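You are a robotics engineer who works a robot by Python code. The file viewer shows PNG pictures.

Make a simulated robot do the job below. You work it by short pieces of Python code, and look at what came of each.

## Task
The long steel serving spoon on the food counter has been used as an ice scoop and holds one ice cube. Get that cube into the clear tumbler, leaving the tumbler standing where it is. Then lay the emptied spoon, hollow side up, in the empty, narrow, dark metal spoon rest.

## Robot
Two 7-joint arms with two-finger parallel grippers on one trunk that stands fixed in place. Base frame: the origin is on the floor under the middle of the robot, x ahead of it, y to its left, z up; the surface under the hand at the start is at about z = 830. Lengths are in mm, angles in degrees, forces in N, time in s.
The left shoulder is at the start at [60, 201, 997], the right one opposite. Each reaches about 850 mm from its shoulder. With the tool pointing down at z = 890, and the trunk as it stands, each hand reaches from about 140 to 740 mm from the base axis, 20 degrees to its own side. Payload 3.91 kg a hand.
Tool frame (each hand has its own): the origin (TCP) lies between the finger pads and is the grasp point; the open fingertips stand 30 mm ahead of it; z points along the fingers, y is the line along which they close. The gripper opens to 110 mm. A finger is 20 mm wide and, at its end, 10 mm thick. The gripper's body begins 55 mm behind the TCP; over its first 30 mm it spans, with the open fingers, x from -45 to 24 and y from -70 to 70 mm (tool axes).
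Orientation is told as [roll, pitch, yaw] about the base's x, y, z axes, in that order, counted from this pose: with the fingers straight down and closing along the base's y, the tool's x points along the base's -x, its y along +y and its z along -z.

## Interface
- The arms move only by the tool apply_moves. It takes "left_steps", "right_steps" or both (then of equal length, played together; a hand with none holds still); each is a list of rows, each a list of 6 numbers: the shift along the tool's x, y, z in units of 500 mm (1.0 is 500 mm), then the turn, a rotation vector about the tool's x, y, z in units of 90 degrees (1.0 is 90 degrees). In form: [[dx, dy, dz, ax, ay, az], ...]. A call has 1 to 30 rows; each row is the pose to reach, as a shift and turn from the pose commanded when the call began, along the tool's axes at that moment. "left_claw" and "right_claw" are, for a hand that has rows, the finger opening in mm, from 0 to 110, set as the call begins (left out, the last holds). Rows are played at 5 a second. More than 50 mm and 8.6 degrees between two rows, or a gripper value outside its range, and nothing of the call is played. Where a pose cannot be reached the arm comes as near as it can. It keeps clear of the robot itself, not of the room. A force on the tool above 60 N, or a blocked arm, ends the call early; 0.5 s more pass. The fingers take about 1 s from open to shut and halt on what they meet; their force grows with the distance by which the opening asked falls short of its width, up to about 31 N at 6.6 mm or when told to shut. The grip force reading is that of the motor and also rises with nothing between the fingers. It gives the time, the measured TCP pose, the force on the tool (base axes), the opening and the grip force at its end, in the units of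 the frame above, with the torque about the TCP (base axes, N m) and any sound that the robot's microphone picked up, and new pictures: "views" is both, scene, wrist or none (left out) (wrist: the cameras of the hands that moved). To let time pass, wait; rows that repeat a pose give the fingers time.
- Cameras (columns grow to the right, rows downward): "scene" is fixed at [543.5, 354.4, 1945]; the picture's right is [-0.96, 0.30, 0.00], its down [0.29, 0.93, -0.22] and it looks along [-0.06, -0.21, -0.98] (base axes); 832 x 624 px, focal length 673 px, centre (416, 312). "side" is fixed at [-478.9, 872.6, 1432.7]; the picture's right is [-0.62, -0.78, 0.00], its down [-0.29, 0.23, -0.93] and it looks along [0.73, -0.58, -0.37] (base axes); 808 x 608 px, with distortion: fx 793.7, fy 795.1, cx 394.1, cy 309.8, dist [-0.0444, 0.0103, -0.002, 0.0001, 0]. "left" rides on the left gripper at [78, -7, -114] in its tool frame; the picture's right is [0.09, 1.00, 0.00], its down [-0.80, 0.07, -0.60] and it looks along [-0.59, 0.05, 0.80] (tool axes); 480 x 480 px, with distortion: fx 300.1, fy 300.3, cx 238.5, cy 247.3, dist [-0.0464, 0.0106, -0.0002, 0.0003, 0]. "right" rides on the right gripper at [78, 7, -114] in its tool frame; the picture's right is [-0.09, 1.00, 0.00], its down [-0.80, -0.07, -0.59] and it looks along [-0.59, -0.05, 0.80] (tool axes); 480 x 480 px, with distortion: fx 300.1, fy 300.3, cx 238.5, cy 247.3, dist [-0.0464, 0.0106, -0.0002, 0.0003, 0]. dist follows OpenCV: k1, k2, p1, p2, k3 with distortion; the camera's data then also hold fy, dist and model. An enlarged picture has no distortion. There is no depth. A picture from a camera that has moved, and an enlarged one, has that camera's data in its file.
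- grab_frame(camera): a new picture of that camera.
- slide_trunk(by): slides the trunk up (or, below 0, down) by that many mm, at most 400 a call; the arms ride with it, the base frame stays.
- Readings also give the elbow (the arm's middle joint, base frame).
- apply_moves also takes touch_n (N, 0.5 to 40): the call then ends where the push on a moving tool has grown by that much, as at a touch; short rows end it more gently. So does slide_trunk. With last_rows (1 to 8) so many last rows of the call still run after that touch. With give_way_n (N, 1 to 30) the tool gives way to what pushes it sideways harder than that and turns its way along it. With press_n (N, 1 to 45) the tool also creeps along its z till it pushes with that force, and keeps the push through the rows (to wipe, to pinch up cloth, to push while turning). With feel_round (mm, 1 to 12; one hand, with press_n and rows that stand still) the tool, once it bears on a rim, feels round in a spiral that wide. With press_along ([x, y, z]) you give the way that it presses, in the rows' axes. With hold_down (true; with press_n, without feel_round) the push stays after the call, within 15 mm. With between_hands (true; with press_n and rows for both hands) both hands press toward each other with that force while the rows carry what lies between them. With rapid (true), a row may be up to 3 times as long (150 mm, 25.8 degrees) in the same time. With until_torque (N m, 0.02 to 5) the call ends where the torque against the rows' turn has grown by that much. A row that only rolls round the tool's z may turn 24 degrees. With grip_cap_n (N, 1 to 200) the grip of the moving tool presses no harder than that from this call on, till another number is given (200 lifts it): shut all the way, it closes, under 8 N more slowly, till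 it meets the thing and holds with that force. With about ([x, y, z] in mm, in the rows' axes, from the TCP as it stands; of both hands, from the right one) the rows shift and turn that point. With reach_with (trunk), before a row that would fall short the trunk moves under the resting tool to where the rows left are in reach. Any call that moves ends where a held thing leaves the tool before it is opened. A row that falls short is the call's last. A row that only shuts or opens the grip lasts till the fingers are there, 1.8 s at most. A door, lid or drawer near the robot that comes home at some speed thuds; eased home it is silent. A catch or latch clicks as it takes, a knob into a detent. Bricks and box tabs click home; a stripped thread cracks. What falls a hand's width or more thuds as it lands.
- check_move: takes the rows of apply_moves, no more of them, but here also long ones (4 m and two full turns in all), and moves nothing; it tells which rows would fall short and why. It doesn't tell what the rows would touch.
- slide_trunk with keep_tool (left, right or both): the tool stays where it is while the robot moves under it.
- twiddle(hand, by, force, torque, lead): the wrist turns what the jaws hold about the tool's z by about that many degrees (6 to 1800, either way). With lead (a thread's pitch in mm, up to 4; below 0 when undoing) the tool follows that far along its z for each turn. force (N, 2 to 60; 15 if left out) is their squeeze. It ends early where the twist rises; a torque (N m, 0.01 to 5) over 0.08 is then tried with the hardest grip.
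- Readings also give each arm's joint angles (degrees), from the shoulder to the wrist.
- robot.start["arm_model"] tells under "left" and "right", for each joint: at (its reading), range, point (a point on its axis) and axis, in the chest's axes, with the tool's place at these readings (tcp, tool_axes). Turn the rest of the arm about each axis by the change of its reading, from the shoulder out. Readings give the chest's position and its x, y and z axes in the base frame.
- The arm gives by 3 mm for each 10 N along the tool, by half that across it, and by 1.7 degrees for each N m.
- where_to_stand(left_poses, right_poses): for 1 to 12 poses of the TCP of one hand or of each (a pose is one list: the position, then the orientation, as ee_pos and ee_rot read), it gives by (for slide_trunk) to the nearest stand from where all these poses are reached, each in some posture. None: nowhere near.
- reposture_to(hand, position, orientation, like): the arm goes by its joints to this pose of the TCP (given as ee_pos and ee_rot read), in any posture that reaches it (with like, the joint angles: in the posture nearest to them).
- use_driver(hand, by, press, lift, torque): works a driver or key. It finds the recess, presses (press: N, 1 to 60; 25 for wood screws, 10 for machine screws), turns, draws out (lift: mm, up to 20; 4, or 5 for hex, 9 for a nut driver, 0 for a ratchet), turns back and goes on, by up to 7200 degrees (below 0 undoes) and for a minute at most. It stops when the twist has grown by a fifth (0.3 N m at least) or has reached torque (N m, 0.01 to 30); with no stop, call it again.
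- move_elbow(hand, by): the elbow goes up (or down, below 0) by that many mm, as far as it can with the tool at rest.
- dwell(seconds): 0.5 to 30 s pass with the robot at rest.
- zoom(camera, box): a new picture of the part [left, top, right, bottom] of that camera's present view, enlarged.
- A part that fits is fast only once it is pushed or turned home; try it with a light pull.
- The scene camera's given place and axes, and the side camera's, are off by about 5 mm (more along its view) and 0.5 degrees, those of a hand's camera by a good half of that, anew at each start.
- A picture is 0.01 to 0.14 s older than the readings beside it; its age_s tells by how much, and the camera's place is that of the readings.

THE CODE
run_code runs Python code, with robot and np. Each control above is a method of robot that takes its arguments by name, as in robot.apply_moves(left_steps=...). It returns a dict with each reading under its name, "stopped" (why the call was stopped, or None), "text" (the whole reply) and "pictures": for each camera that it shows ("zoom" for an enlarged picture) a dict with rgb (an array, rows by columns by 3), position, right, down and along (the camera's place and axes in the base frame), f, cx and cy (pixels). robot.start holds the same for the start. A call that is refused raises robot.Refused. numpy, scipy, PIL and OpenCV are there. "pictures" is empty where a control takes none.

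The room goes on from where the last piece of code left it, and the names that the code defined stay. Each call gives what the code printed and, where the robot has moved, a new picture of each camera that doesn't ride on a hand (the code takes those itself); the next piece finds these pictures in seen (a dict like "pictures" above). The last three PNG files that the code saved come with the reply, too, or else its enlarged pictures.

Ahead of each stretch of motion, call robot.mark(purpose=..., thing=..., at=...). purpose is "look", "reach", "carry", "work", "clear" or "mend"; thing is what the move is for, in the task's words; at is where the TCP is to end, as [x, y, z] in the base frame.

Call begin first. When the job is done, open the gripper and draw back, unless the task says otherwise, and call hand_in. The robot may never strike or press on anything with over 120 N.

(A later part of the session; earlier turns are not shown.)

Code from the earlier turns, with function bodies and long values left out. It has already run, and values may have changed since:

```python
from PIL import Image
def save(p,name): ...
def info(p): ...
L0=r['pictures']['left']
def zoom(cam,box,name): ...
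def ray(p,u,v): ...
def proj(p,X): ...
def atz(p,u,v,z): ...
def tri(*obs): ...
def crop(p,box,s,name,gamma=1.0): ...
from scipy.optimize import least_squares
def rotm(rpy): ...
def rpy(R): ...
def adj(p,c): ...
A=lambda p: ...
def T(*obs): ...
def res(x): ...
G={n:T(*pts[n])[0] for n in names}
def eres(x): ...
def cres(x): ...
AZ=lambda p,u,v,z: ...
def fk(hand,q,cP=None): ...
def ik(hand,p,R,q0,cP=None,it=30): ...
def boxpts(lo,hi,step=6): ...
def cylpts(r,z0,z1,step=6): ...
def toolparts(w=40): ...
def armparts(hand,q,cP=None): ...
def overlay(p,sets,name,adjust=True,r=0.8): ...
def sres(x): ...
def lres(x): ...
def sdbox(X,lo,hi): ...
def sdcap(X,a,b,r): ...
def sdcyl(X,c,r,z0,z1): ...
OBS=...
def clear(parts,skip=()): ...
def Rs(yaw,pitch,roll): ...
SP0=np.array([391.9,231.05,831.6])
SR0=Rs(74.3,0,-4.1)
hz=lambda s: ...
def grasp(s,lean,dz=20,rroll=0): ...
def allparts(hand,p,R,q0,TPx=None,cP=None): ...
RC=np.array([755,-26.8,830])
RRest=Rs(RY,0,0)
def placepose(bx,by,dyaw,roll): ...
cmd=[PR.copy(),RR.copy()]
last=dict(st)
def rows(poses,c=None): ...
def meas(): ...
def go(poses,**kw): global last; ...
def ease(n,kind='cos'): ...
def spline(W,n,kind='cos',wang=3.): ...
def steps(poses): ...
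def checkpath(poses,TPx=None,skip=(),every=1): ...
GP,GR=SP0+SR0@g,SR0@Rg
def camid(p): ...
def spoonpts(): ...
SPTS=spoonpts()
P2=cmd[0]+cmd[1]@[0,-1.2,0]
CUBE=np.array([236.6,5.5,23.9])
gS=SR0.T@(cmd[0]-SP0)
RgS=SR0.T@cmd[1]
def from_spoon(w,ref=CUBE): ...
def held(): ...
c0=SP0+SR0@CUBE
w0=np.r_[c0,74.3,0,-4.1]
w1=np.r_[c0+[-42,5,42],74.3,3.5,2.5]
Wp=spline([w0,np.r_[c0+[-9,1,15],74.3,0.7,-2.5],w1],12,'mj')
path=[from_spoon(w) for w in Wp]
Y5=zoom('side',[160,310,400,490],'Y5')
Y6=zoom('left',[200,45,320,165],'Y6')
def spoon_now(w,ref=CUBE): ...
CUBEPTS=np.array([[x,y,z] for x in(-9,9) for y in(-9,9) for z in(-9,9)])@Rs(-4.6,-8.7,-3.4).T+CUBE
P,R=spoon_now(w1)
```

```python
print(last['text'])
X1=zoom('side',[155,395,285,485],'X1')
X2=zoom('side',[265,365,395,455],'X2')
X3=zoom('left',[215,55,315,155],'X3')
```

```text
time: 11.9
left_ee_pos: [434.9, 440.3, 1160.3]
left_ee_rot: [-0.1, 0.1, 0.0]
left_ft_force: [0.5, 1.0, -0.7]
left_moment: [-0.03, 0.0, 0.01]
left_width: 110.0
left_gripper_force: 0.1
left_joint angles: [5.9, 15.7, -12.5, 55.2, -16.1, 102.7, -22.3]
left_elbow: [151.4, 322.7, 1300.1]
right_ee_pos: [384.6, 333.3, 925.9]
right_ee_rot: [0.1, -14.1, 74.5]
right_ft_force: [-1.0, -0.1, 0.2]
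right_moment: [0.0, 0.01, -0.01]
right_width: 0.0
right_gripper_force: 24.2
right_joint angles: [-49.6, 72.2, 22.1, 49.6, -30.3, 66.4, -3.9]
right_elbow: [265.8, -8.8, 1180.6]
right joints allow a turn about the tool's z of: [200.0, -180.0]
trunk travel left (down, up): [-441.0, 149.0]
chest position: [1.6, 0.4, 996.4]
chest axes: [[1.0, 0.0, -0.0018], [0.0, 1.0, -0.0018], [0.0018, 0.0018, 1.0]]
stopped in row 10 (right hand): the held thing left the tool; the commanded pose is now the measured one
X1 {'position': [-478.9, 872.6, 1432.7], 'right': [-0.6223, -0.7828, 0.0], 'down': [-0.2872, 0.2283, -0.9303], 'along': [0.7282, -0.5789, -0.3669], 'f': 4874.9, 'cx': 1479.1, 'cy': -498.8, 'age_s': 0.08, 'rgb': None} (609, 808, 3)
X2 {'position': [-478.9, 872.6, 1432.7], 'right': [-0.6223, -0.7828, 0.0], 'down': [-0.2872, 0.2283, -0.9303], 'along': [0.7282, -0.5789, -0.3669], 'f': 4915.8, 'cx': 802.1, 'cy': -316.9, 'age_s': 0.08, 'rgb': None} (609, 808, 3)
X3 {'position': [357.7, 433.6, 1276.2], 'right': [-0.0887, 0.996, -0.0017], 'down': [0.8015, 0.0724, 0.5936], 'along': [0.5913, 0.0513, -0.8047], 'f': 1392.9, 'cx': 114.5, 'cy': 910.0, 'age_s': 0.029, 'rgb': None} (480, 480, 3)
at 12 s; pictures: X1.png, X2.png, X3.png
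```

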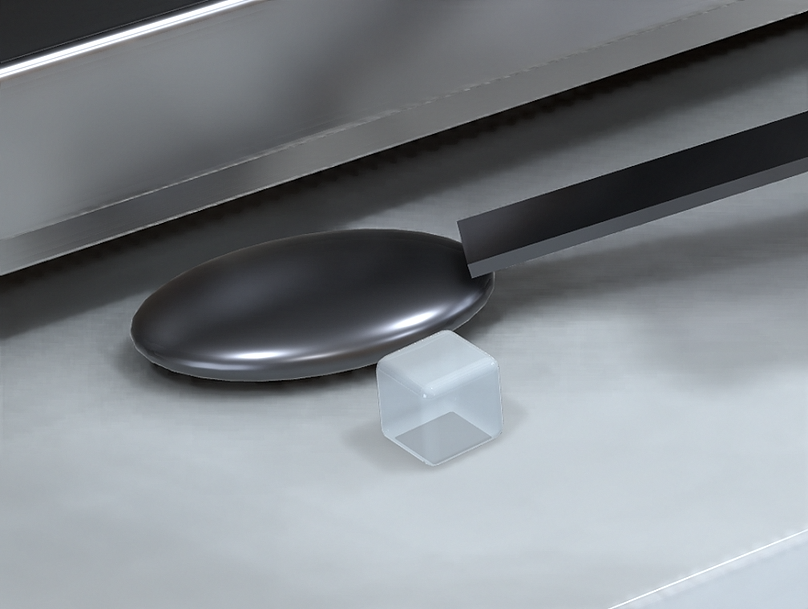

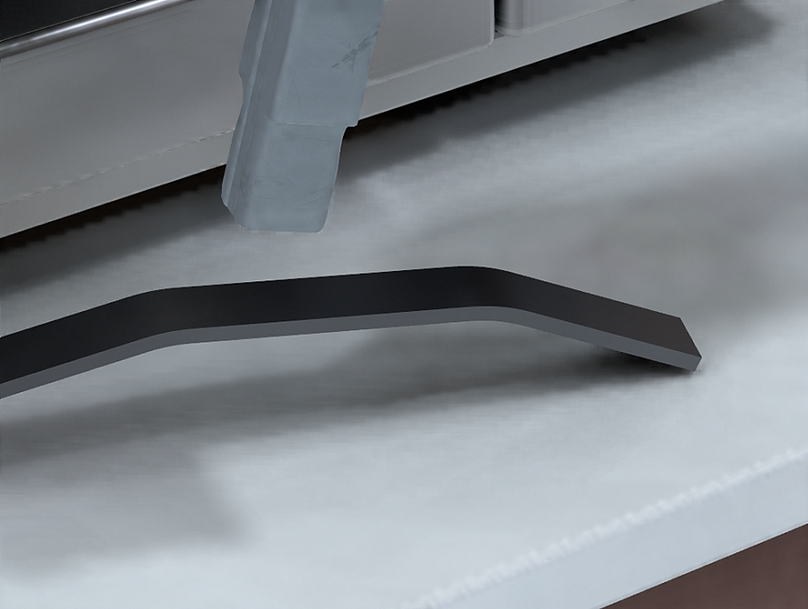

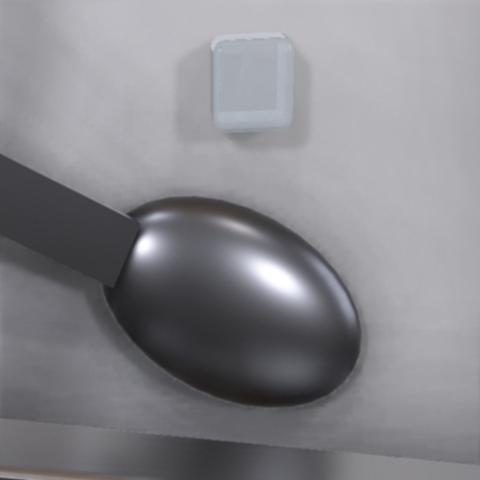

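```python
X4=zoom('right',[80,0,390,310],'X4')
X5=zoom('scene',[420,390,600,540],'X5')
X6=zoom('left',[90,10,270,190],'X6')
```

```text
X4 {'position': [349.5, 236.1, 1016.7], 'right': [-0.9376, 0.3469, 0.0235], 'down': [0.2375, 0.5897, 0.7719], 'along': [0.254, 0.7293, -0.6354], 'f': 448.0, 'cx': 245.6, 'cy': 383.9, 'age_s': 0.039, 'rgb': None} (480, 480, 3)
X5 {'position': [543.5, 354.4, 1945.0], 'right': [-0.9552, 0.2959, 0.0], 'down': [0.2889, 0.9327, -0.216], 'along': [-0.0639, -0.2063, -0.9764], 'f': 2799.2, 'cx': 25.0, 'cy': -324.5, 'age_s': 0.056, 'rgb': None} (624, 832, 3)
X6 {'position': [357.7, 433.6, 1276.2], 'right': [-0.0887, 0.996, -0.0017], 'down': [0.8015, 0.0724, 0.5936], 'along': [0.5913, 0.0513, -0.8047], 'f': 765.8, 'cx': 395.0, 'cy': 626.2, 'age_s': 0.029, 'rgb': None} (480, 480, 3)
at 12 s; pictures: X4.png, X5.png, X6.png
```

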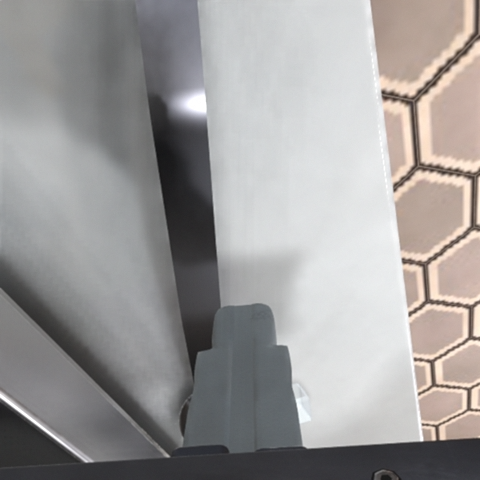

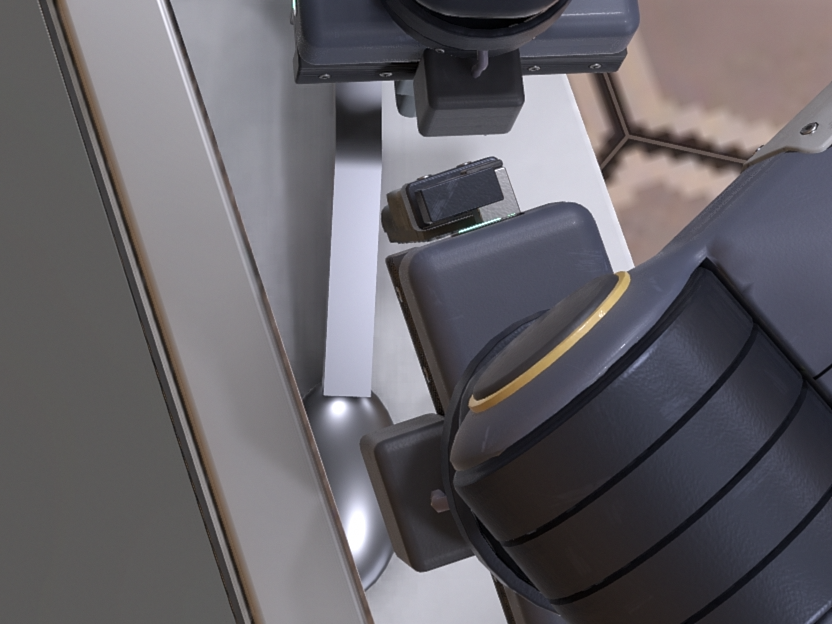

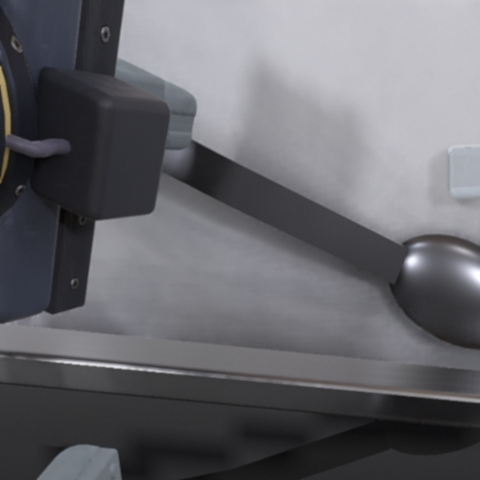

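```python
def asL0(p):
    q=dict(p)
    for k in('position','right','down','along'): q[k]=L0[k]
    return q
X3a=asL0(X3)
LOC={n:SR0.T@(G[n]-SP0) for n in G};print({n:LOC[n] for n in LOC if n[0] in 'tnk'})
ob=[('tailN',X2,702,357),('tailF',X2,681,318),('neckN',X1,469,264),('neckF',X1,457,221),('neckN',X3a,140,222),('neckF',X3a,113,286),('neckN',X5,370,397),('neckF',X5,324,396)]
def pres(x):
    R=Rs(*x[3:]);r=[]
    for n,p,u,v in ob:
        o,d=ray(A(p),u,v);r+=list(np.cross(d,x[:3]+R@LOC[n]-o))
    return r
f=least_squares(pres,np.r_[SP0,70,0,-4]);print(f.x,np.abs(f.fun).max())
SP1=f.x[:3];SR1=Rs(*f.x[3:]);sw1=f.x.copy()
cs3=[(X1,u,v) for u,v in [(448,330),(475,343),(497,360),(502,400),(502,432),(470,450),(433,466),(405,450),(382,433),(378,400),(376,368),(385,356),(415,342)]]+[(X3a,u,v) for u,v in [(211,45),(225,34),(280,33),(293,45),(293,85),(292,122),(280,129),(228,132),(214,124),(212,85)]]
cr=[ray(A(p),u,v) for p,u,v in cs3]
cf=least_squares(lambda x:cres(np.r_[x[:4],0,0,x[4],x[4],x[5]]),[400,465,840,3,10,2.4]);print(cf.x,np.abs(cf.fun).max())
CP=cf.x[:3];CY=cf.x[3]
overlay(X4,[(SPTS@SR1.T+SP1,'red')],'o1')
```

```text
{'tailN': array([-0. ,  8.7,  3.2]), 'tailF': array([ 0. , -9.2,  3.3]), 'neckN': array([221.5,   7.7,  18. ]), 'neckF': array([221.5, -10.3,  18. ]), 'k1N': array([51.1,  9. , 27.4]), 'k1F': array([50.6, -9.2, 27.5]), 'k2N': array([129.9,   8. ,  34.3]), 'k2F': array([129.6,  -9.9,  34.5])}
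[368.5 233.3 831.3  70.6  -0.   -4.6] 0.5788387977280252
[398.8 471.  840.    7.9  10.3   2.3] 0.36502457282357614
at 12 s; pictures: o1.png
```

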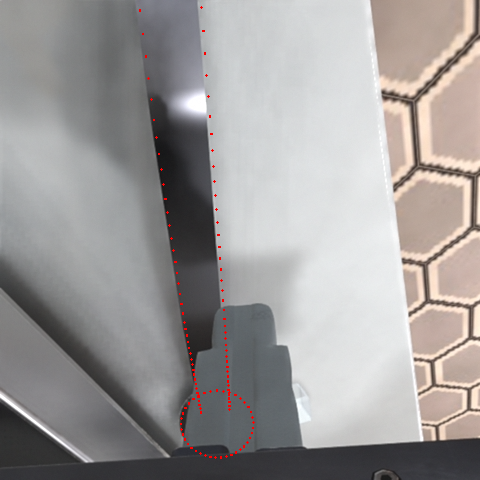

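```python
TP=toolparts(30)
qn=last['right_joint angles']
def restsd(X):
    L=(X-RC)@RRest
    q=np.abs(L[:,:2])-np.array([125,41.5])+18;d=np.linalg.norm(np.maximum(q,0),axis=1)+np.minimum(q.max(1),0)-18
    Y=np.stack([d,L[:,2],0*d],1)
    return np.minimum(sdcap(Y,[-1,15,0],[-14,1,0],1.5),sdcap(Y,[-14,1,0],[-60,1,0],1.5))
OBS['rest']=restsd
for s_,lean in [(200,20),(200,30),(200,35),(200,40),(200,45),(190,35),(190,40)]:
    g,Rg=grasp(s_,lean,16,0)
    d,q,e=allparts('right',SP1+SR1@g,SR1@Rg,qn);print(s_,lean,'pick',clear(d)[:4],q,round(e))
    cam=TP['cam']@Rg.T+g;print('   cam over handle',(cam[:,2]-hz(cam[:,0])-2).min().round(1))
    for bx,dy,roll in [(65,-2,-5),(65,-4,-5),(65,-4,-10),(65,-4,-14)]:
        P,R=placepose(bx,3,dy,roll);d,q,e=allparts('right',P+R@g,R@Rg,qn);print('     place',bx,dy,roll,clear(d,['counter'])[:4],P+R@g,round(e))
```

```text
200 20 pick [(2.9, 'fing', 'counter'), (3.4, 'body', 'mw'), (22.7, 'fing', 'mw'), (37.7, 'motor', 'mw')] [-59.4 104.   21.3   2.  -31.5  76.8 -13.6] 32
   cam over handle 62.7
     place 65 -2 -5 [(-8.9, 'wrist', 'block'), (-0.8, 'fing', 'rest'), (5.6, 'body', 'dish'), (7.9, 'wrist', 'dish')] [757.6 -18.8 868.1] 60
     place 65 -4 -5 [(-5.2, 'wrist', 'block'), (-0.7, 'fing', 'rest'), (9.0, 'body', 'dish'), (12.2, 'wrist', 'dish')] [757.5 -16.6 868.1] 72
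     place 65 -4 -10 [(-2.3, 'j6', 'mw'), (-1.2, 'fing', 'rest'), (7.1, 'wrist', 'block'), (10.3, 'fore', 'mw')] [757.3 -14.2 867.7] 164
     place 65 -4 -14 [(-1.4, 'fing', 'rest'), (1.2, 'j6', 'mw'), (13.5, 'fore', 'mw'), (18.6, 'wrist', 'block')] [757.2 -12.3 867.3] 224
200 30 pick [(2.4, 'fing', 'counter'), (7.6, 'body', 'mw'), (22.4, 'fing', 'mw'), (38.7, 'fore', 'doorh')] [-51.6  86.2  19.2  37.2 -34.9  47.2  -1.7] 0
   cam over handle 38.7
     place 65 -2 -5 [(-11.7, 'j6', 'block'), (-10.8, 'wrist', 'block'), (-10.6, 'fore', 'block'), (-8.5, 'fore', 'dish')] [755.1 -19.1 866.9] 0
     place 65 -4 -5 [(-11.8, 'wrist', 'block'), (-11.5, 'fore', 'block'), (-11.2, 'j6', 'block'), (-5.6, 'j6', 'dish')] [755.  -16.9 866.9] 0
     place 65 -4 -10 [(-6.4, 'j6', 'block'), (-1.4, 'fing', 'rest'), (-1.0, 'fore', 'block'), (2.2, 'wrist', 'block')] [754.8 -14.6 866.6] 0
     place 65 -4 -14 [(-1.2, 'fing', 'rest'), (4.5, 'j6', 'block'), (9.0, 'fore', 'block'), (14.2, 'wrist', 'block')] [754.7 -12.7 866.2] 0
200 35 pick [(2.3, 'fing', 'counter'), (9.6, 'body', 'mw'), (22.3, 'fing', 'mw'), (35.3, 'j6', 'doorh')] [-50.2  83.1  18.2  45.3 -36.4  37.7   1.1] 0
   cam over handle 26.8
     place 65 -2 -5 [(-11.1, 'wrist', 'block'), (-11.0, 'j6', 'block'), (-8.4, 'fore', 'dish'), (-8.2, 'j6', 'dish')] [753.9 -19.3 866.1] 0
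     place 65 -4 -5 [(-10.8, 'j6', 'block'), (-9.4, 'wrist', 'block'), (-5.8, 'fore', 'dish'), (-5.7, 'j6', 'dish')] [753.8 -17.  866.1] 0
     place 65 -4 -10 [(-3.9, 'j6', 'block'), (-1.1, 'fing', 'rest'), (-0.4, 'fore', 'block'), (1.3, 'wrist', 'block')] [753.6 -14.8 865.8] 0
     place 65 -4 -14 [(-1.1, 'fing', 'rest'), (4.0, 'j6', 'block'), (12.1, 'fore', 'block'), (12.7, 'wrist', 'block')] [753.5 -13.  865.5] 0
200 40 pick [(2.3, 'fing', 'counter'), (11.5, 'body', 'mw'), (22.3, 'fing', 'mw'), (29.9, 'j6', 'doorh')] [-49.2  80.9  16.6  51.9 -37.9  28.5   4. ] 0
   cam over handle 14.6
     place 65 -2 -5 [(-8.1, 'fore', 'dish'), (-7.2, 'j6', 'dish'), (-7.1, 'wrist', 'block'), (-6.4, 'j6', 'block')] [752.8 -19.5 865.3] 0
     place 65 -4 -5 [(-4.9, 'fore', 'dish'), (-4.3, 'j6', 'dish'), (-3.9, 'wrist', 'block'), (-3.2, 'j6', 'block')] [752.7 -17.2 865.3] 0
     place 65 -4 -10 [(-1.1, 'fing', 'rest'), (2.0, 'j6', 'block'), (4.3, 'wrist', 'block'), (8.7, 'j6', 'dish')] [752.5 -15.  865. ] 0
     place 65 -4 -14 [(-1.3, 'fing', 'rest'), (6.8, 'j6', 'block'), (13.9, 'wrist', 'block'), (16.4, 'fore', 'block')] [752.4 -13.3 864.6] 0
200 45 pick [(2.5, 'fing', 'counter'), (13.2, 'body', 'mw'), (22.3, 'fing', 'mw'), (25.3, 'j6', 'doorh')] [-49.   79.3  14.1  57.2 -39.4  19.4   7.1] 0
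   cam over handle 1.6
     place 65 -2 -5 [(-7.0, 'fore', 'dish'), (-5.4, 'j6', 'dish'), (-0.9, 'fing', 'rest'), (0.4, 'j6', 'block')] [751.8 -19.7 864.4] 0
     place 65 -4 -5 [(-0.9, 'j6', 'dish'), (-0.8, 'fing', 'rest'), (-0.0, 'fore', 'dish'), (3.3, 'j6', 'block')] [751.7 -17.3 864.4] 0
     place 65 -4 -10 [(-1.1, 'fing', 'rest'), (9.6, 'j6', 'block'), (11.3, 'j6', 'dish'), (12.0, 'wrist', 'block')] [751.5 -15.2 864.1] 0
     place 65 -4 -14 [(-1.3, 'fing', 'rest'), (14.9, 'j6', 'block'), (20.1, 'wrist', 'block'), (21.9, 'cam', 'rest')] [751.4 -13.6 863.7] 0
190 35 pick [(4.1, 'fing', 'counter'), (13.0, 'body', 'mw'), (25.8, 'fing', 'mw'), (32.4, 'j6', 'doorh')] [-49.7  80.8  17.5  49.6 -36.8  35.9   2.5] 0
   cam over handle 33.3
     place 65 -2 -5 [(-9.8, 'j6', 'block'), (-9.5, 'wrist', 'block'), (-8.3, 'j6', 'dish'), (-7.7, 'fore', 'dish')] [743.9 -20.2 867.9] 0
     place 65 -4 -5 [(-7.8, 'j6', 'block'), (-6.7, 'wrist', 'block'), (-5.6, 'j6', 'dish'), (-3.0, 'fore', 'dish')] [743.8 -17.6 867.9] 0
     place 65 -4 -10 [(-2.4, 'j6', 'block'), (-0.6, 'fing', 'rest'), (2.3, 'wrist', 'block'), (8.8, 'fore', 'block')] [743.6 -15.2 867.6] 0
     place 65 -4 -14 [(-1.4, 'fing', 'rest'), (7.3, 'j6', 'block'), (12.7, 'wrist', 'block'), (15.6, 'fore', 'block')] [743.5 -13.2 867.2] 0
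190 40 pick [(4.1, 'fing', 'counter'), (14.9, 'body', 'mw'), (25.7, 'fing', 'mw'), (27.9, 'j6', 'doorh')] [-49.   78.8  15.7  55.7 -38.3  26.8   5.4] 0
   cam over handle 21.1
     place 65 -2 -5 [(-8.9, 'j6', 'dish'), (-7.9, 'fore', 'dish'), (-6.9, 'j6', 'block'), (-4.9, 'wrist', 'block')] [742.8 -20.4 867.1] 0
     place 65 -4 -5 [(-4.1, 'j6', 'dish'), (-3.3, 'j6', 'block'), (-1.8, 'wrist', 'block'), (-1.7, 'fore', 'dish')] [742.7 -17.7 867.1] 0
     place 65 -4 -10 [(-0.6, 'fing', 'rest'), (2.7, 'j6', 'block'), (7.2, 'wrist', 'block'), (9.8, 'j6', 'dish')] [742.5 -15.4 866.8] 0
     place 65 -4 -14 [(-1.4, 'fing', 'rest'), (11.9, 'j6', 'block'), (15.9, 'wrist', 'block'), (22.3, 'j6', 'dish')] [742.4 -13.5 866.4] 0
at 12 s; pictures: none, as the robot has not moved
```

```python
TP=toolparts(26)
for s_,lean in [(192,40),(192,42)]:
    g,Rg=grasp(s_,lean,16,-3)
    d,q,e=allparts('right',SP1+SR1@g,SR1@Rg,qn);print(s_,lean,'pick',clear(d)[:4],q,round(e))
    for bx,by,dy,roll in [(62,3,-4,-11),(62,3,-4,-14),(62,3,-5,-12),(62,5,-5,-12),(62,3,-6,-10),(55,3,-5,-12)]:
        P,R=placepose(bx,by,dy,roll);d,q,e=allparts('right',P+R@g,R@Rg,qn);print('     place',bx,by,dy,roll,clear(d,['counter'])[:5],P+R@g,q.round(),restsd(SPTS@R.T+P).min().round(1))
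g,Rg=grasp(192,41,16,-3)
GP2=SP1+SR1@(g+[0,-0.9-2.0,0]);GR2=SR1@Rg
PRE2=GP2+[-2,0,16]
W=[np.r_[cmd[0],rpy(cmd[1])],np.r_[GP2+[-14,-12,42],rpy(GR2)*0.9+rpy(cmd[1])*0.1],np.r_[PRE2,rpy(GR2)]]
path=[(w[:3],rotm(w[3:])) for w in spline(W,10)]
OBS['cube']=lambda X:sdbox(X,CP-12,CP+12)
checkpath(path,toolparts(30))
print(GP2,rpy(GR2),robot.check_move(right_steps=rows(path+[(GP2,GR2)]))['text'])
```

```text
192 40 pick [(2.8, 'fing', 'counter'), (18.0, 'body', 'mw'), (26.8, 'fing', 'mw'), (35.5, 'j6', 'doorh')] [-51.   78.8  13.2  55.7 -40.3  26.3   7.6] 0
     place 62 3 -4 -11 [(-1.3, 'fing', 'rest'), (11.5, 'j6', 'block'), (15.2, 'wrist', 'block'), (21.4, 'j6', 'dish'), (21.6, 'body', 'dish')] [741.5 -14.6 866.2] [-27.  72. -16.  50. -44.  36.  41.] 1.2
     place 62 3 -4 -14 [(-1.3, 'fing', 'rest'), (18.9, 'j6', 'block'), (19.5, 'j6', 'mw'), (22.9, 'wrist', 'block'), (26.6, 'body', 'dish')] [741.4 -13.3 865.8] [-28.  73. -17.  49. -45.  38.  41.] 0.5
     place 62 3 -5 -12 [(-0.8, 'fing', 'rest'), (16.4, 'j6', 'block'), (20.5, 'wrist', 'block'), (21.7, 'j6', 'mw'), (25.6, 'body', 'dish')] [741.5 -12.9 866.1] [-28.  73. -17.  49. -44.  38.  42.] 0.9
     place 62 5 -5 -12 [(-1.4, 'fing', 'rest'), (18.1, 'j6', 'block'), (19.7, 'j6', 'mw'), (22.2, 'wrist', 'block'), (27.1, 'body', 'mw')] [741.2 -10.9 866.1] [-28.  73. -17.  49. -44.  38.  42.] -0.5
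     place 62 3 -6 -10 [(-0.7, 'fing', 'rest'), (14.2, 'j6', 'block'), (17.9, 'wrist', 'block'), (24.0, 'j6', 'mw'), (24.4, 'body', 'dish')] [741.6 -12.5 866.3] [-28.  73. -17.  49. -43.  38.  42.] 1.3
     place 55 3 -5 -12 [(-0.8, 'fing', 'rest'), (20.1, 'j6', 'block'), (21.7, 'wrist', 'block'), (23.0, 'j6', 'mw'), (24.6, 'body', 'dish')] [734.6 -13.8 866.1] [-29.  72. -18.  52. -45.  37.  43.] 0.9
192 42 pick [(2.9, 'fing', 'counter'), (18.6, 'body', 'mw'), (26.8, 'fing', 'mw'), (33.7, 'j6', 'doorh')] [-51.   78.2  12.1  57.8 -40.9  22.6   9. ] 0
     place 62 3 -4 -11 [(-1.3, 'fing', 'rest'), (14.7, 'j6', 'block'), (18.1, 'wrist', 'block'), (21.6, 'body', 'dish'), (21.6, 'j6', 'dish')] [741.1 -14.7 865.8] [-29.  72. -19.  53. -45.  33.  44.] 1.2
     place 62 3 -4 -14 [(-1.3, 'fing', 'rest'), (21.4, 'j6', 'block'), (22.2, 'j6', 'mw'), (25.0, 'wrist', 'block'), (26.6, 'body', 'dish')] [741.  -13.4 865.5] [-30.  73. -19.  52. -47.  35.  44.] 0.5
     place 62 3 -5 -12 [(-0.8, 'fing', 'rest'), (18.9, 'j6', 'block'), (22.6, 'wrist', 'block'), (24.0, 'j6', 'mw'), (25.6, 'body', 'dish')] [741.1 -13.  865.7] [-29.  73. -19.  52. -45.  35.  45.] 0.9
     place 62 5 -5 -12 [(-1.2, 'fing', 'rest'), (20.6, 'j6', 'block'), (22.1, 'j6', 'mw'), (24.3, 'wrist', 'block'), (27.5, 'body', 'dish')] [740.8 -11.  865.7] [-29.  73. -19.  51. -45.  35.  45.] -0.5
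     place 62 3 -6 -10 [(-0.7, 'fing', 'rest'), (16.6, 'j6', 'block'), (20.4, 'wrist', 'block'), (24.4, 'body', 'dish'), (25.6, 'j6', 'dish')] [741.2 -12.6 865.9] [-29.  72. -19.  52. -44.  34.  45.] 1.3
     place 55 3 -5 -12 [(-0.8, 'fing', 'rest'), (23.1, 'j6', 'block'), (24.6, 'body', 'dish'), (24.6, 'wrist', 'block'), (25.4, 'j6', 'mw')] [734.1 -14.  865.7] [-30.  72. -20.  54. -46.  34.  46.] 0.9
0 [385.3 335.7 925.9] [-50.  72.  22.  50. -31.  65.  -4.] 0 [(26.8, 'j6', 'doorh'), (29.0, 'body', 'doorh'), (36.3, 'fore', 'doorh')]
1 [387.6 342.4 925.6] [-49.  72.  22.  52. -32.  61.  -3.] 0 [(28.6, 'j6', 'doorh'), (31.5, 'body', 'doorh'), (38.9, 'fore', 'doorh')]
2 [391.4 352.4 924.4] [-50.  71.  21.  54. -33.  54.  -1.] 0 [(31.5, 'j6', 'doorh'), (35.0, 'body', 'doorh'), (40.7, 'body', 'mw')]
3 [396.7 363.9 921.7] [-50.  71.  20.  57. -35.  47.   1.] 0 [(34.3, 'j6', 'doorh'), (38.8, 'body', 'mw'), (39.2, 'body', 'doorh')]
4 [402.9 375.5 917.3] [-50.  71.  18.  58. -37.  40.   3.] 0 [(35.6, 'body', 'mw'), (36.2, 'j6', 'doorh'), (43.9, 'body', 'doorh')]
5 [409.5 386.  911.7] [-51.  72.  17.  59. -38.  35.   5.] 0 [(31.4, 'body', 'mw'), (36.9, 'j6', 'doorh'), (41.8, 'fing', 'mw')]
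6 [415.8 394.4 905.2] [-51.  74.  16.  58. -39.  31.   6.] 0 [(26.7, 'body', 'mw'), (35.1, 'fing', 'mw'), (36.7, 'j6', 'doorh')]
7 [421.3 400.2 893.7] [-51.  75.  15.  57. -40.  29.   7.] 0 [(22.1, 'body', 'mw'), (29.4, 'fing', 'mw'), (31.3, 'fing', 'counter')]
8 [425.  403.5 884.3] [-51.  77.  14.  56. -40.  27.   7.] 0 [(18.8, 'body', 'mw'), (22.0, 'fing', 'counter'), (25.6, 'fing', 'mw')]
9 [426.3 404.6 881.1] [-51.  77.  14.  56. -40.  27.   7.] 0 [(17.6, 'body', 'mw'), (18.8, 'fing', 'counter'), (23.6, 'fing', 'cube')]
steps (np.float64(14.029402675508225), np.float64(5.2841002454635015))
[428.3 404.6 865.1] [-10.1 -40.6  77.2] every row is in reach
at 12 s; pictures: scene, side
```

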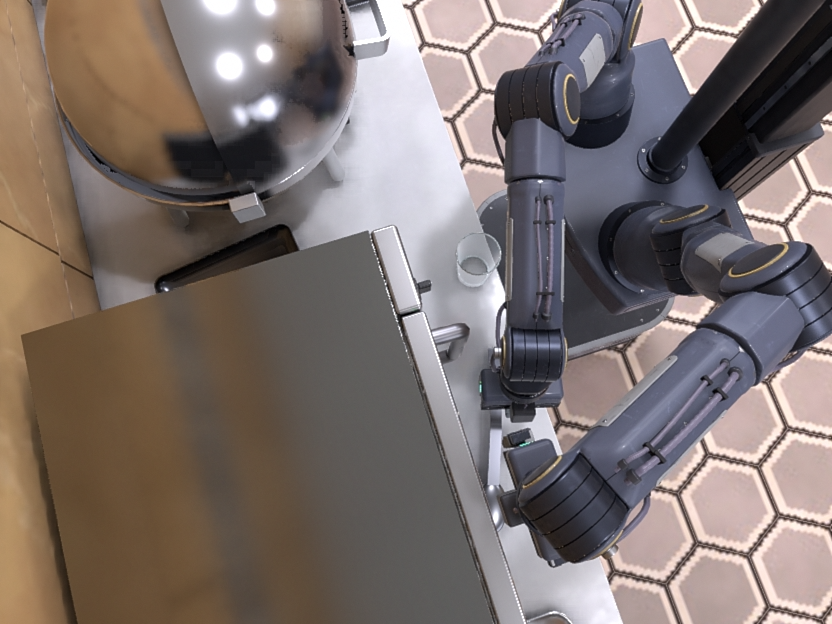

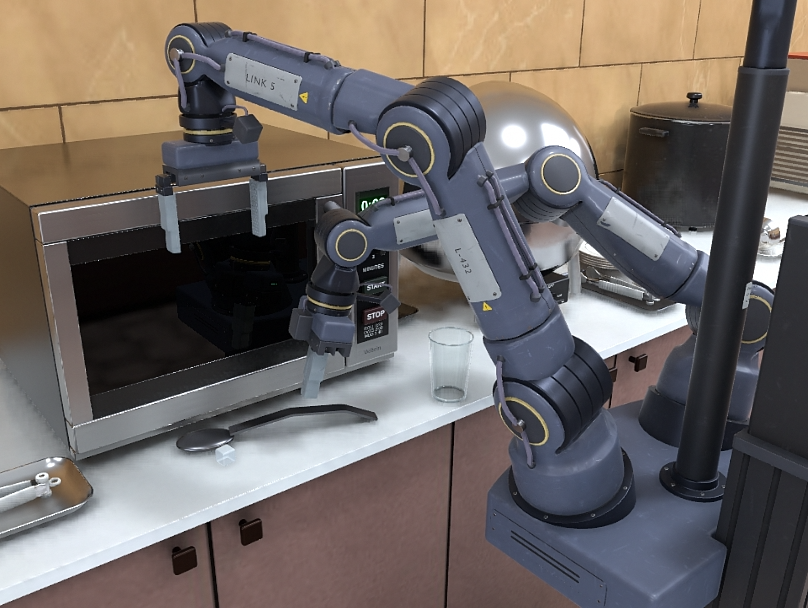

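```python
robot.mark(purpose='mend',thing='long steel serving spoon',at=GP2.tolist())
r=go(path,right_claw=28)
Y4=zoom('right',[120,60,360,300],'Y4')
Y5=zoom('side',[170,340,370,490],'Y5')
p,R=cmd
fp=np.array([[x,y,z] for x in(-9,9) for y in(-14,14,24) for z in(30,20,10)])
overlay(Y5,[(SPTS@SR1.T+SP1,'red'),(fp@R.T+p,'lime')],'Y5')
overlay(Y4,[(SPTS@SR1.T+SP1,'red'),(fp@R.T+p,'lime')],'Y4')
Y6=zoom('side',[190,370,320,468],'Y6')
overlay(Y6,[(SPTS@SR1.T+SP1,'red'),(fp@R.T+p,'lime')],'Y6')
```

```text
time: 14.3
right_ee_pos: [426.1, 405.1, 881.3]
right_ee_rot: [-9.8, -40.4, 76.8]
right_ft_force: [-1.1, -0.7, 0.0]
right_moment: [0.02, -0.01, -0.03]
right_width: 28.2
right_gripper_force: 0.1
right_joint angles: [-51.0, 76.5, 13.5, 57.0, -39.7, 26.3, 7.3]
right_elbow: [265.3, 11.0, 1157.7]
right joints allow a turn about the tool's z of: [220.0, -190.0]
trunk travel left (down, up): [-441.0, 149.0]
chest position: [1.6, 0.5, 996.4]
chest axes: [[1.0, 0.0, -0.0018], [0.0, 1.0, -0.0019], [0.0018, 0.0019, 1.0]]
cmd [426.3 404.6 881.1] [-10.1 -40.6  77.2]
Y4 {'position': [370.4, 282.8, 914.5], 'right': [-0.9161, 0.3944, -0.0718], 'down': [0.0193, 0.222, 0.9748], 'along': [0.4004, 0.8917, -0.211], 'f': 586.5, 'cx': 237.1, 'cy': 375.1, 'age_s': 0.041, 'rgb': None} (480, 480, 3)
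Y5 {'position': [-478.9, 872.6, 1432.7], 'right': [-0.6223, -0.7828, 0.0], 'down': [-0.2872, 0.2283, -0.9303], 'along': [0.7282, -0.5789, -0.3669], 'f': 3182.5, 'cx': 904.7, 'cy': -119.5, 'age_s': 0.082, 'rgb': None} (609, 808, 3)
Y6 {'position': [-478.9, 872.6, 1432.7], 'right': [-0.6223, -0.7828, 0.0], 'down': [-0.2872, 0.2283, -0.9303], 'along': [0.7282, -0.5789, -0.3669], 'f': 4893.3, 'cx': 1265.1, 'cy': -371.0, 'age_s': 0.082, 'rgb': None} (609, 808, 3)
at 14 s; pictures: scene, side, Y5.png, Y4.png, Y6.png
```

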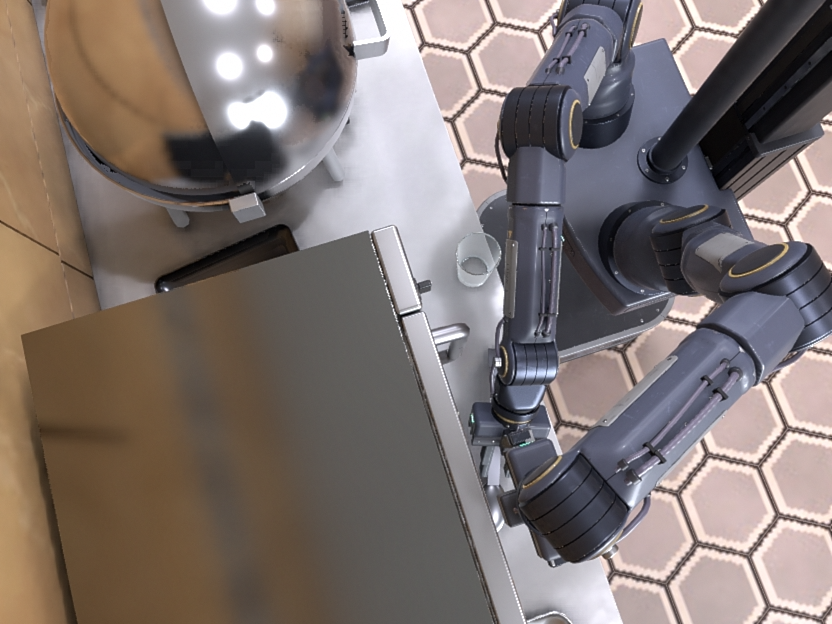

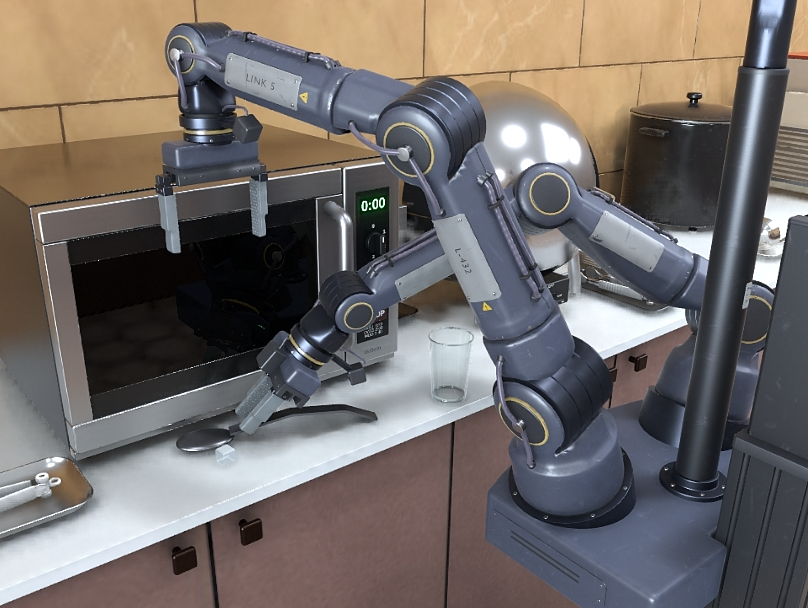

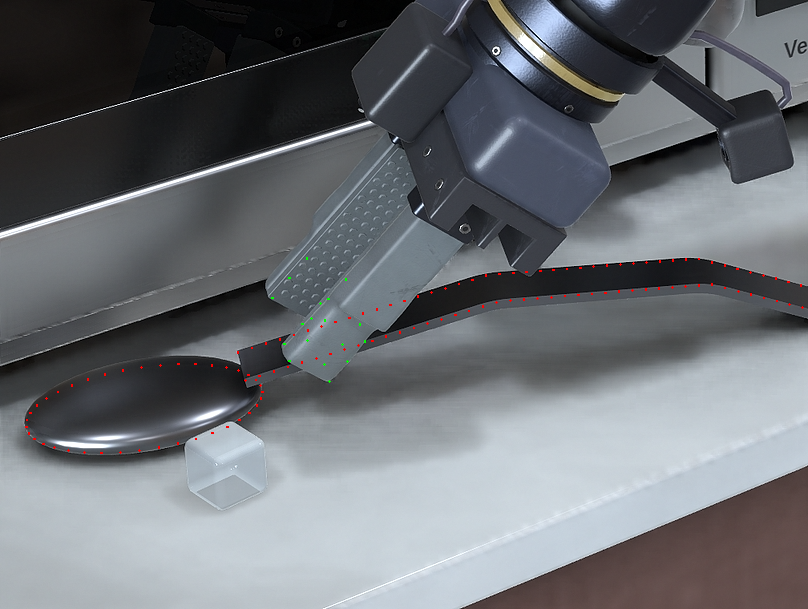

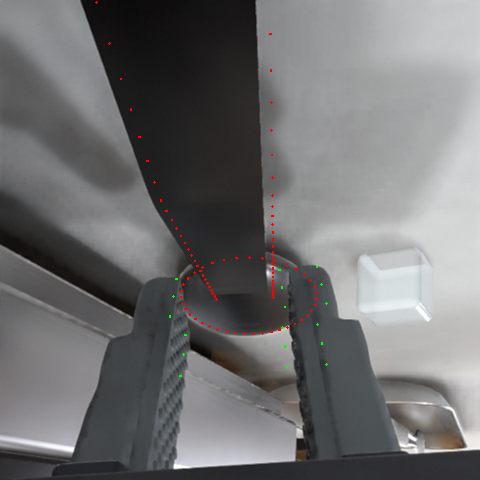

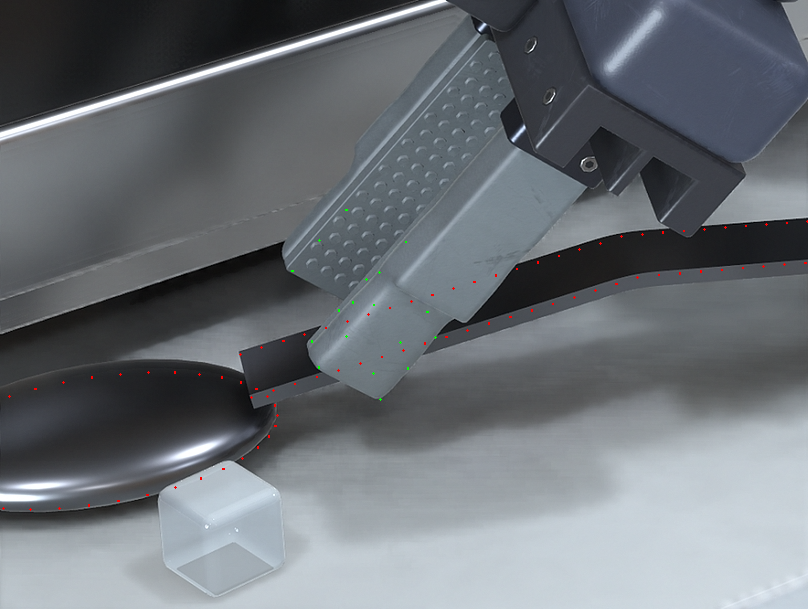

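```python
P3=GP2+GR2@[0,-1,0]+[0,0,-0.5]
path=[(cmd[0]+(P3-cmd[0])*t,GR2) for t in ease(4)]
r=go(path)
if not r['stopped'] and abs(r['right_ft_force'][2])<4:
    r=go([(P3,GR2)]*4,right_claw=0)
Y4=zoom('right',[120,60,360,300],'Y4')
Y6=zoom('side',[190,370,320,468],'Y6')
```

```text
time: 15.4
right_ee_pos: [429.3, 403.6, 867.1]
right_ee_rot: [-9.7, -40.6, 76.9]
right_ft_force: [0.4, 0.3, 0.0]
right_moment: [0.03, 0.03, -0.02]
right_width: 28.2
right_gripper_force: 0.2
right_joint angles: [-50.7, 78.0, 12.8, 56.8, -39.9, 24.8, 7.5]
right_elbow: [271.1, 15.2, 1151.4]
right joints allow a turn about the tool's z of: [220.0, -190.0]
trunk travel left (down, up): [-441.0, 149.0]
chest position: [1.6, 0.6, 996.4]
chest axes: [[1.0, 0.0, -0.0018], [0.0, 1.0, -0.0019], [0.0018, 0.0019, 1.0]]
cmd [429.3 404.3 864.7] [-10.1 -40.6  77.2]
time: 17.0
right_ee_pos: [428.6, 405.3, 867.8]
right_ee_rot: [-10.3, -40.5, 77.2]
right_ft_force: [-0.2, 0.4, 0.3]
right_mean force: [-0.11, 0.21, 0.4]
right_moment: [0.08, -0.02, 0.03]
right_width: 6.9
right_gripper_force: 31.8
right_joint angles: [-51.1, 78.0, 12.4, 56.8, -40.1, 24.8, 7.8]
right_elbow: [267.8, 16.1, 1152.0]
right joints allow a turn about the tool's z of: [220.0, -190.0]
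trunk travel left (down, up): [-441.0, 149.0]
chest position: [1.5, 0.5, 996.4]
chest axes: [[1.0, 0.0, -0.0018], [0.0, 1.0, -0.0019], [0.0018, 0.0019, 1.0]]
cmd [429.3 404.3 864.7] [-10.1 -40.6  77.2]
Y4 {'position': [373.8, 282.8, 899.9], 'right': [-0.9162, 0.3934, -0.0774], 'down': [0.0144, 0.2252, 0.9742], 'along': [0.4007, 0.8914, -0.212], 'f': 586.5, 'cx': 237.1, 'cy': 375.1, 'age_s': 0.043, 'rgb': None} (480, 480, 3)
Y6 {'position': [-478.9, 872.6, 1432.7], 'right': [-0.6223, -0.7828, 0.0], 'down': [-0.2872, 0.2283, -0.9303], 'along': [0.7282, -0.5789, -0.3669], 'f': 4893.3, 'cx': 1265.1, 'cy': -371.0, 'age_s': 0.051, 'rgb': None} (609, 808, 3)
at 17 s; pictures: scene, side, Y4.png, Y6.png
```

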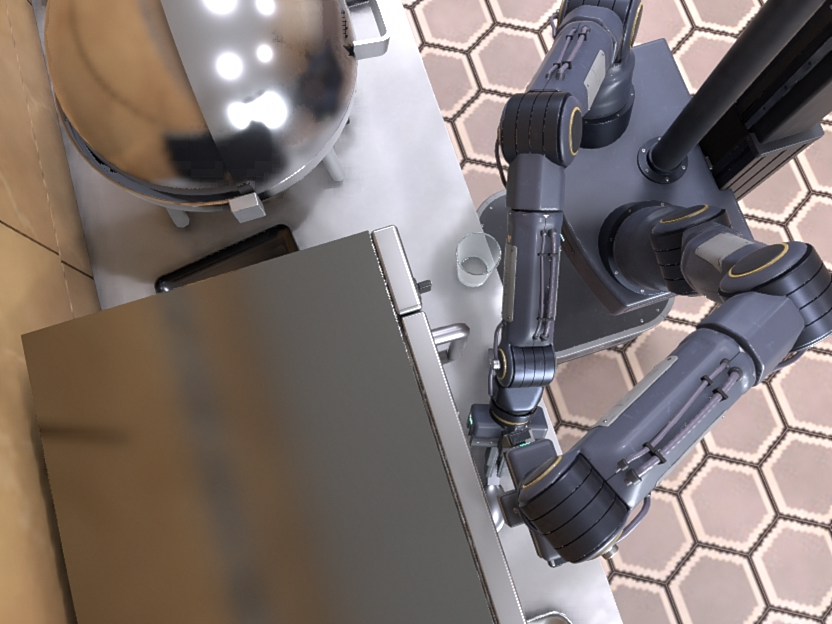

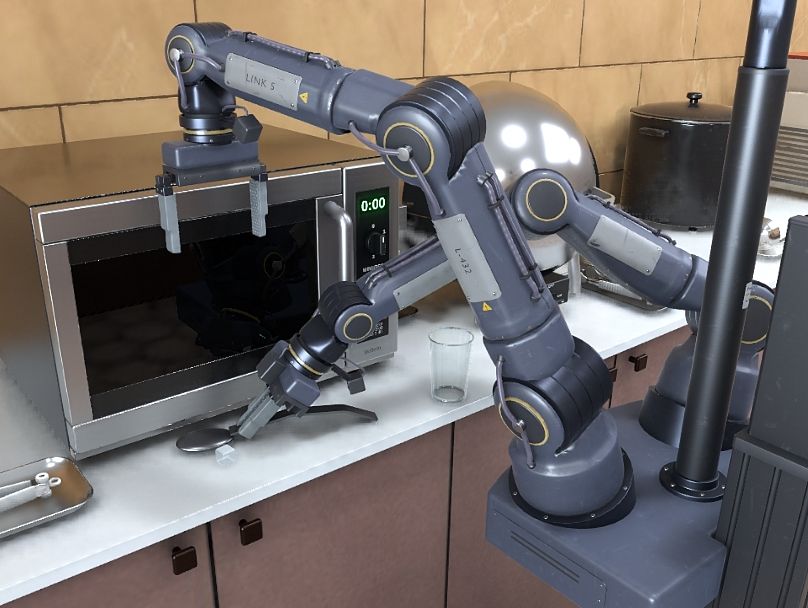

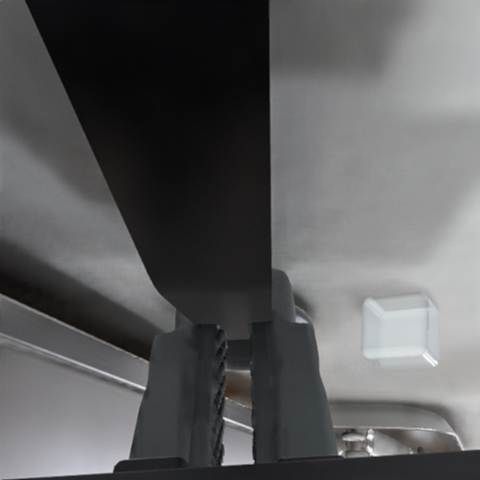

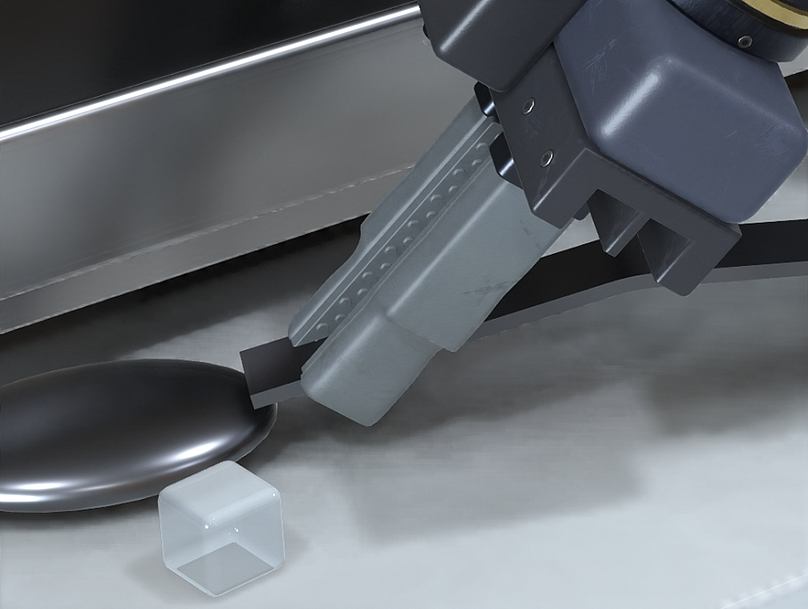

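```python
p,R=meas()
fp=np.array([[x,y,z] for x in(-10,10) for y in(-3.5,3.5,13.5) for z in(30,20,10)])
overlay(Y6,[(SPTS@SR1.T+SP1,'red'),(fp@R.T+p,'lime')],'o1',r=1)
im=Image.open('o1.png').crop((220,220,560,470)).resize((1020,750),Image.BICUBIC);im.save('o1.png')
rod=np.array([[s,-1.1,hz(s)] for s in np.arange(170,212,4)])
print(((rod@SR1.T+SP1)-p)@R)
print((fp@R.T+p)[:,2].min())
```

```text
[[16.3  2.   0.1]
 [13.8  2.   3.3]
 [11.2  2.1  6.4]
 [ 8.6  2.1  9.6]
 [ 6.1  2.2 12.7]
 [ 3.5  2.2 15.9]
 [ 1.   2.3 19.1]
 [-1.6  2.3 22.2]
 [-4.1  2.4 25.4]
 [-6.7  2.4 28.5]
 [-9.3  2.5 31.7]]
837.0254672884207
at 17 s; pictures: o1.png
```

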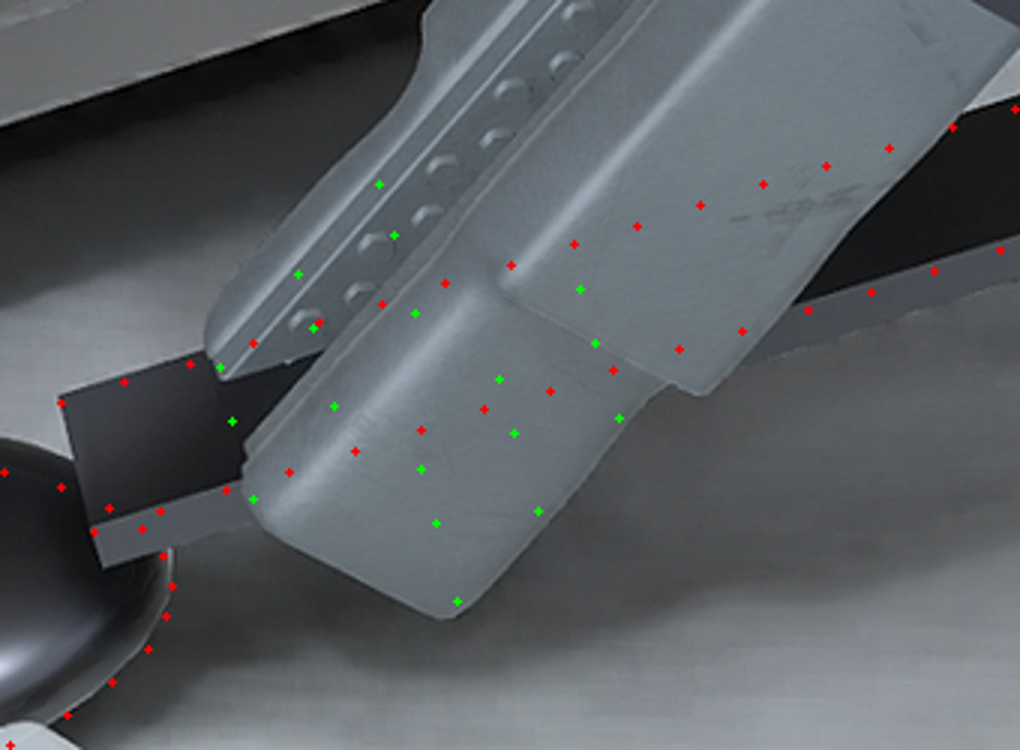

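```python
gS=SR1.T@(cmd[0]-SP1);RgS=SR1.T@cmd[1]
robot.mark(purpose='carry',thing='long steel serving spoon',at=[590,-22,930])
P4=P3+[0,0,14]
r=go([(P3+(P4-P3)*t,GR2) for t in ease(5)])
def spoon_cmd():
    R=cmd[1]@RgS.T;return cmd[0]-R@gS,R
P,R=spoon_cmd()
Y4b=zoom('right',[120,60,360,300],'Y4')
Y5=zoom('side',[160,330,400,510],'Y5')
overlay(Y5,[(SPTS@R.T+P,'red')],'Y5')
```

```text
time: 18.3
right_ee_pos: [429.3, 405.6, 880.7]
right_ee_rot: [-10.4, -40.2, 77.2]
right_ft_force: [0.6, 0.8, -0.5]
right_moment: [-0.03, 0.01, 0.0]
right_width: 6.9
right_gripper_force: 31.1
right_joint angles: [-51.2, 76.9, 13.2, 56.3, -39.6, 26.5, 7.1]
right_elbow: [263.2, 13.9, 1155.3]
right joints allow a turn about the tool's z of: [220.0, -190.0]
trunk travel left (down, up): [-441.0, 149.0]
chest position: [1.6, 0.6, 996.4]
chest axes: [[1.0, 0.0, -0.0018], [0.0, 1.0, -0.0019], [0.0018, 0.0019, 1.0]]
cmd [429.3 404.3 878.7] [-10.1 -40.6  77.2]
Y4 {'position': [373.3, 283.2, 913.1], 'right': [-0.9151, 0.3952, -0.0799], 'down': [0.0121, 0.225, 0.9743], 'along': [0.403, 0.8907, -0.2107], 'f': 586.5, 'cx': 237.1, 'cy': 375.1, 'age_s': 0.044, 'rgb': None} (480, 480, 3)
Y5 {'position': [-478.9, 872.6, 1432.7], 'right': [-0.6223, -0.7828, 0.0], 'down': [-0.2872, 0.2283, -0.9303], 'along': [0.7282, -0.5789, -0.3669], 'f': 2651.7, 'cx': 788.2, 'cy': -65.9, 'age_s': 0.085, 'rgb': None} (609, 808, 3)
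at 18 s; pictures: scene, side, Y4.png, Y5.png
```

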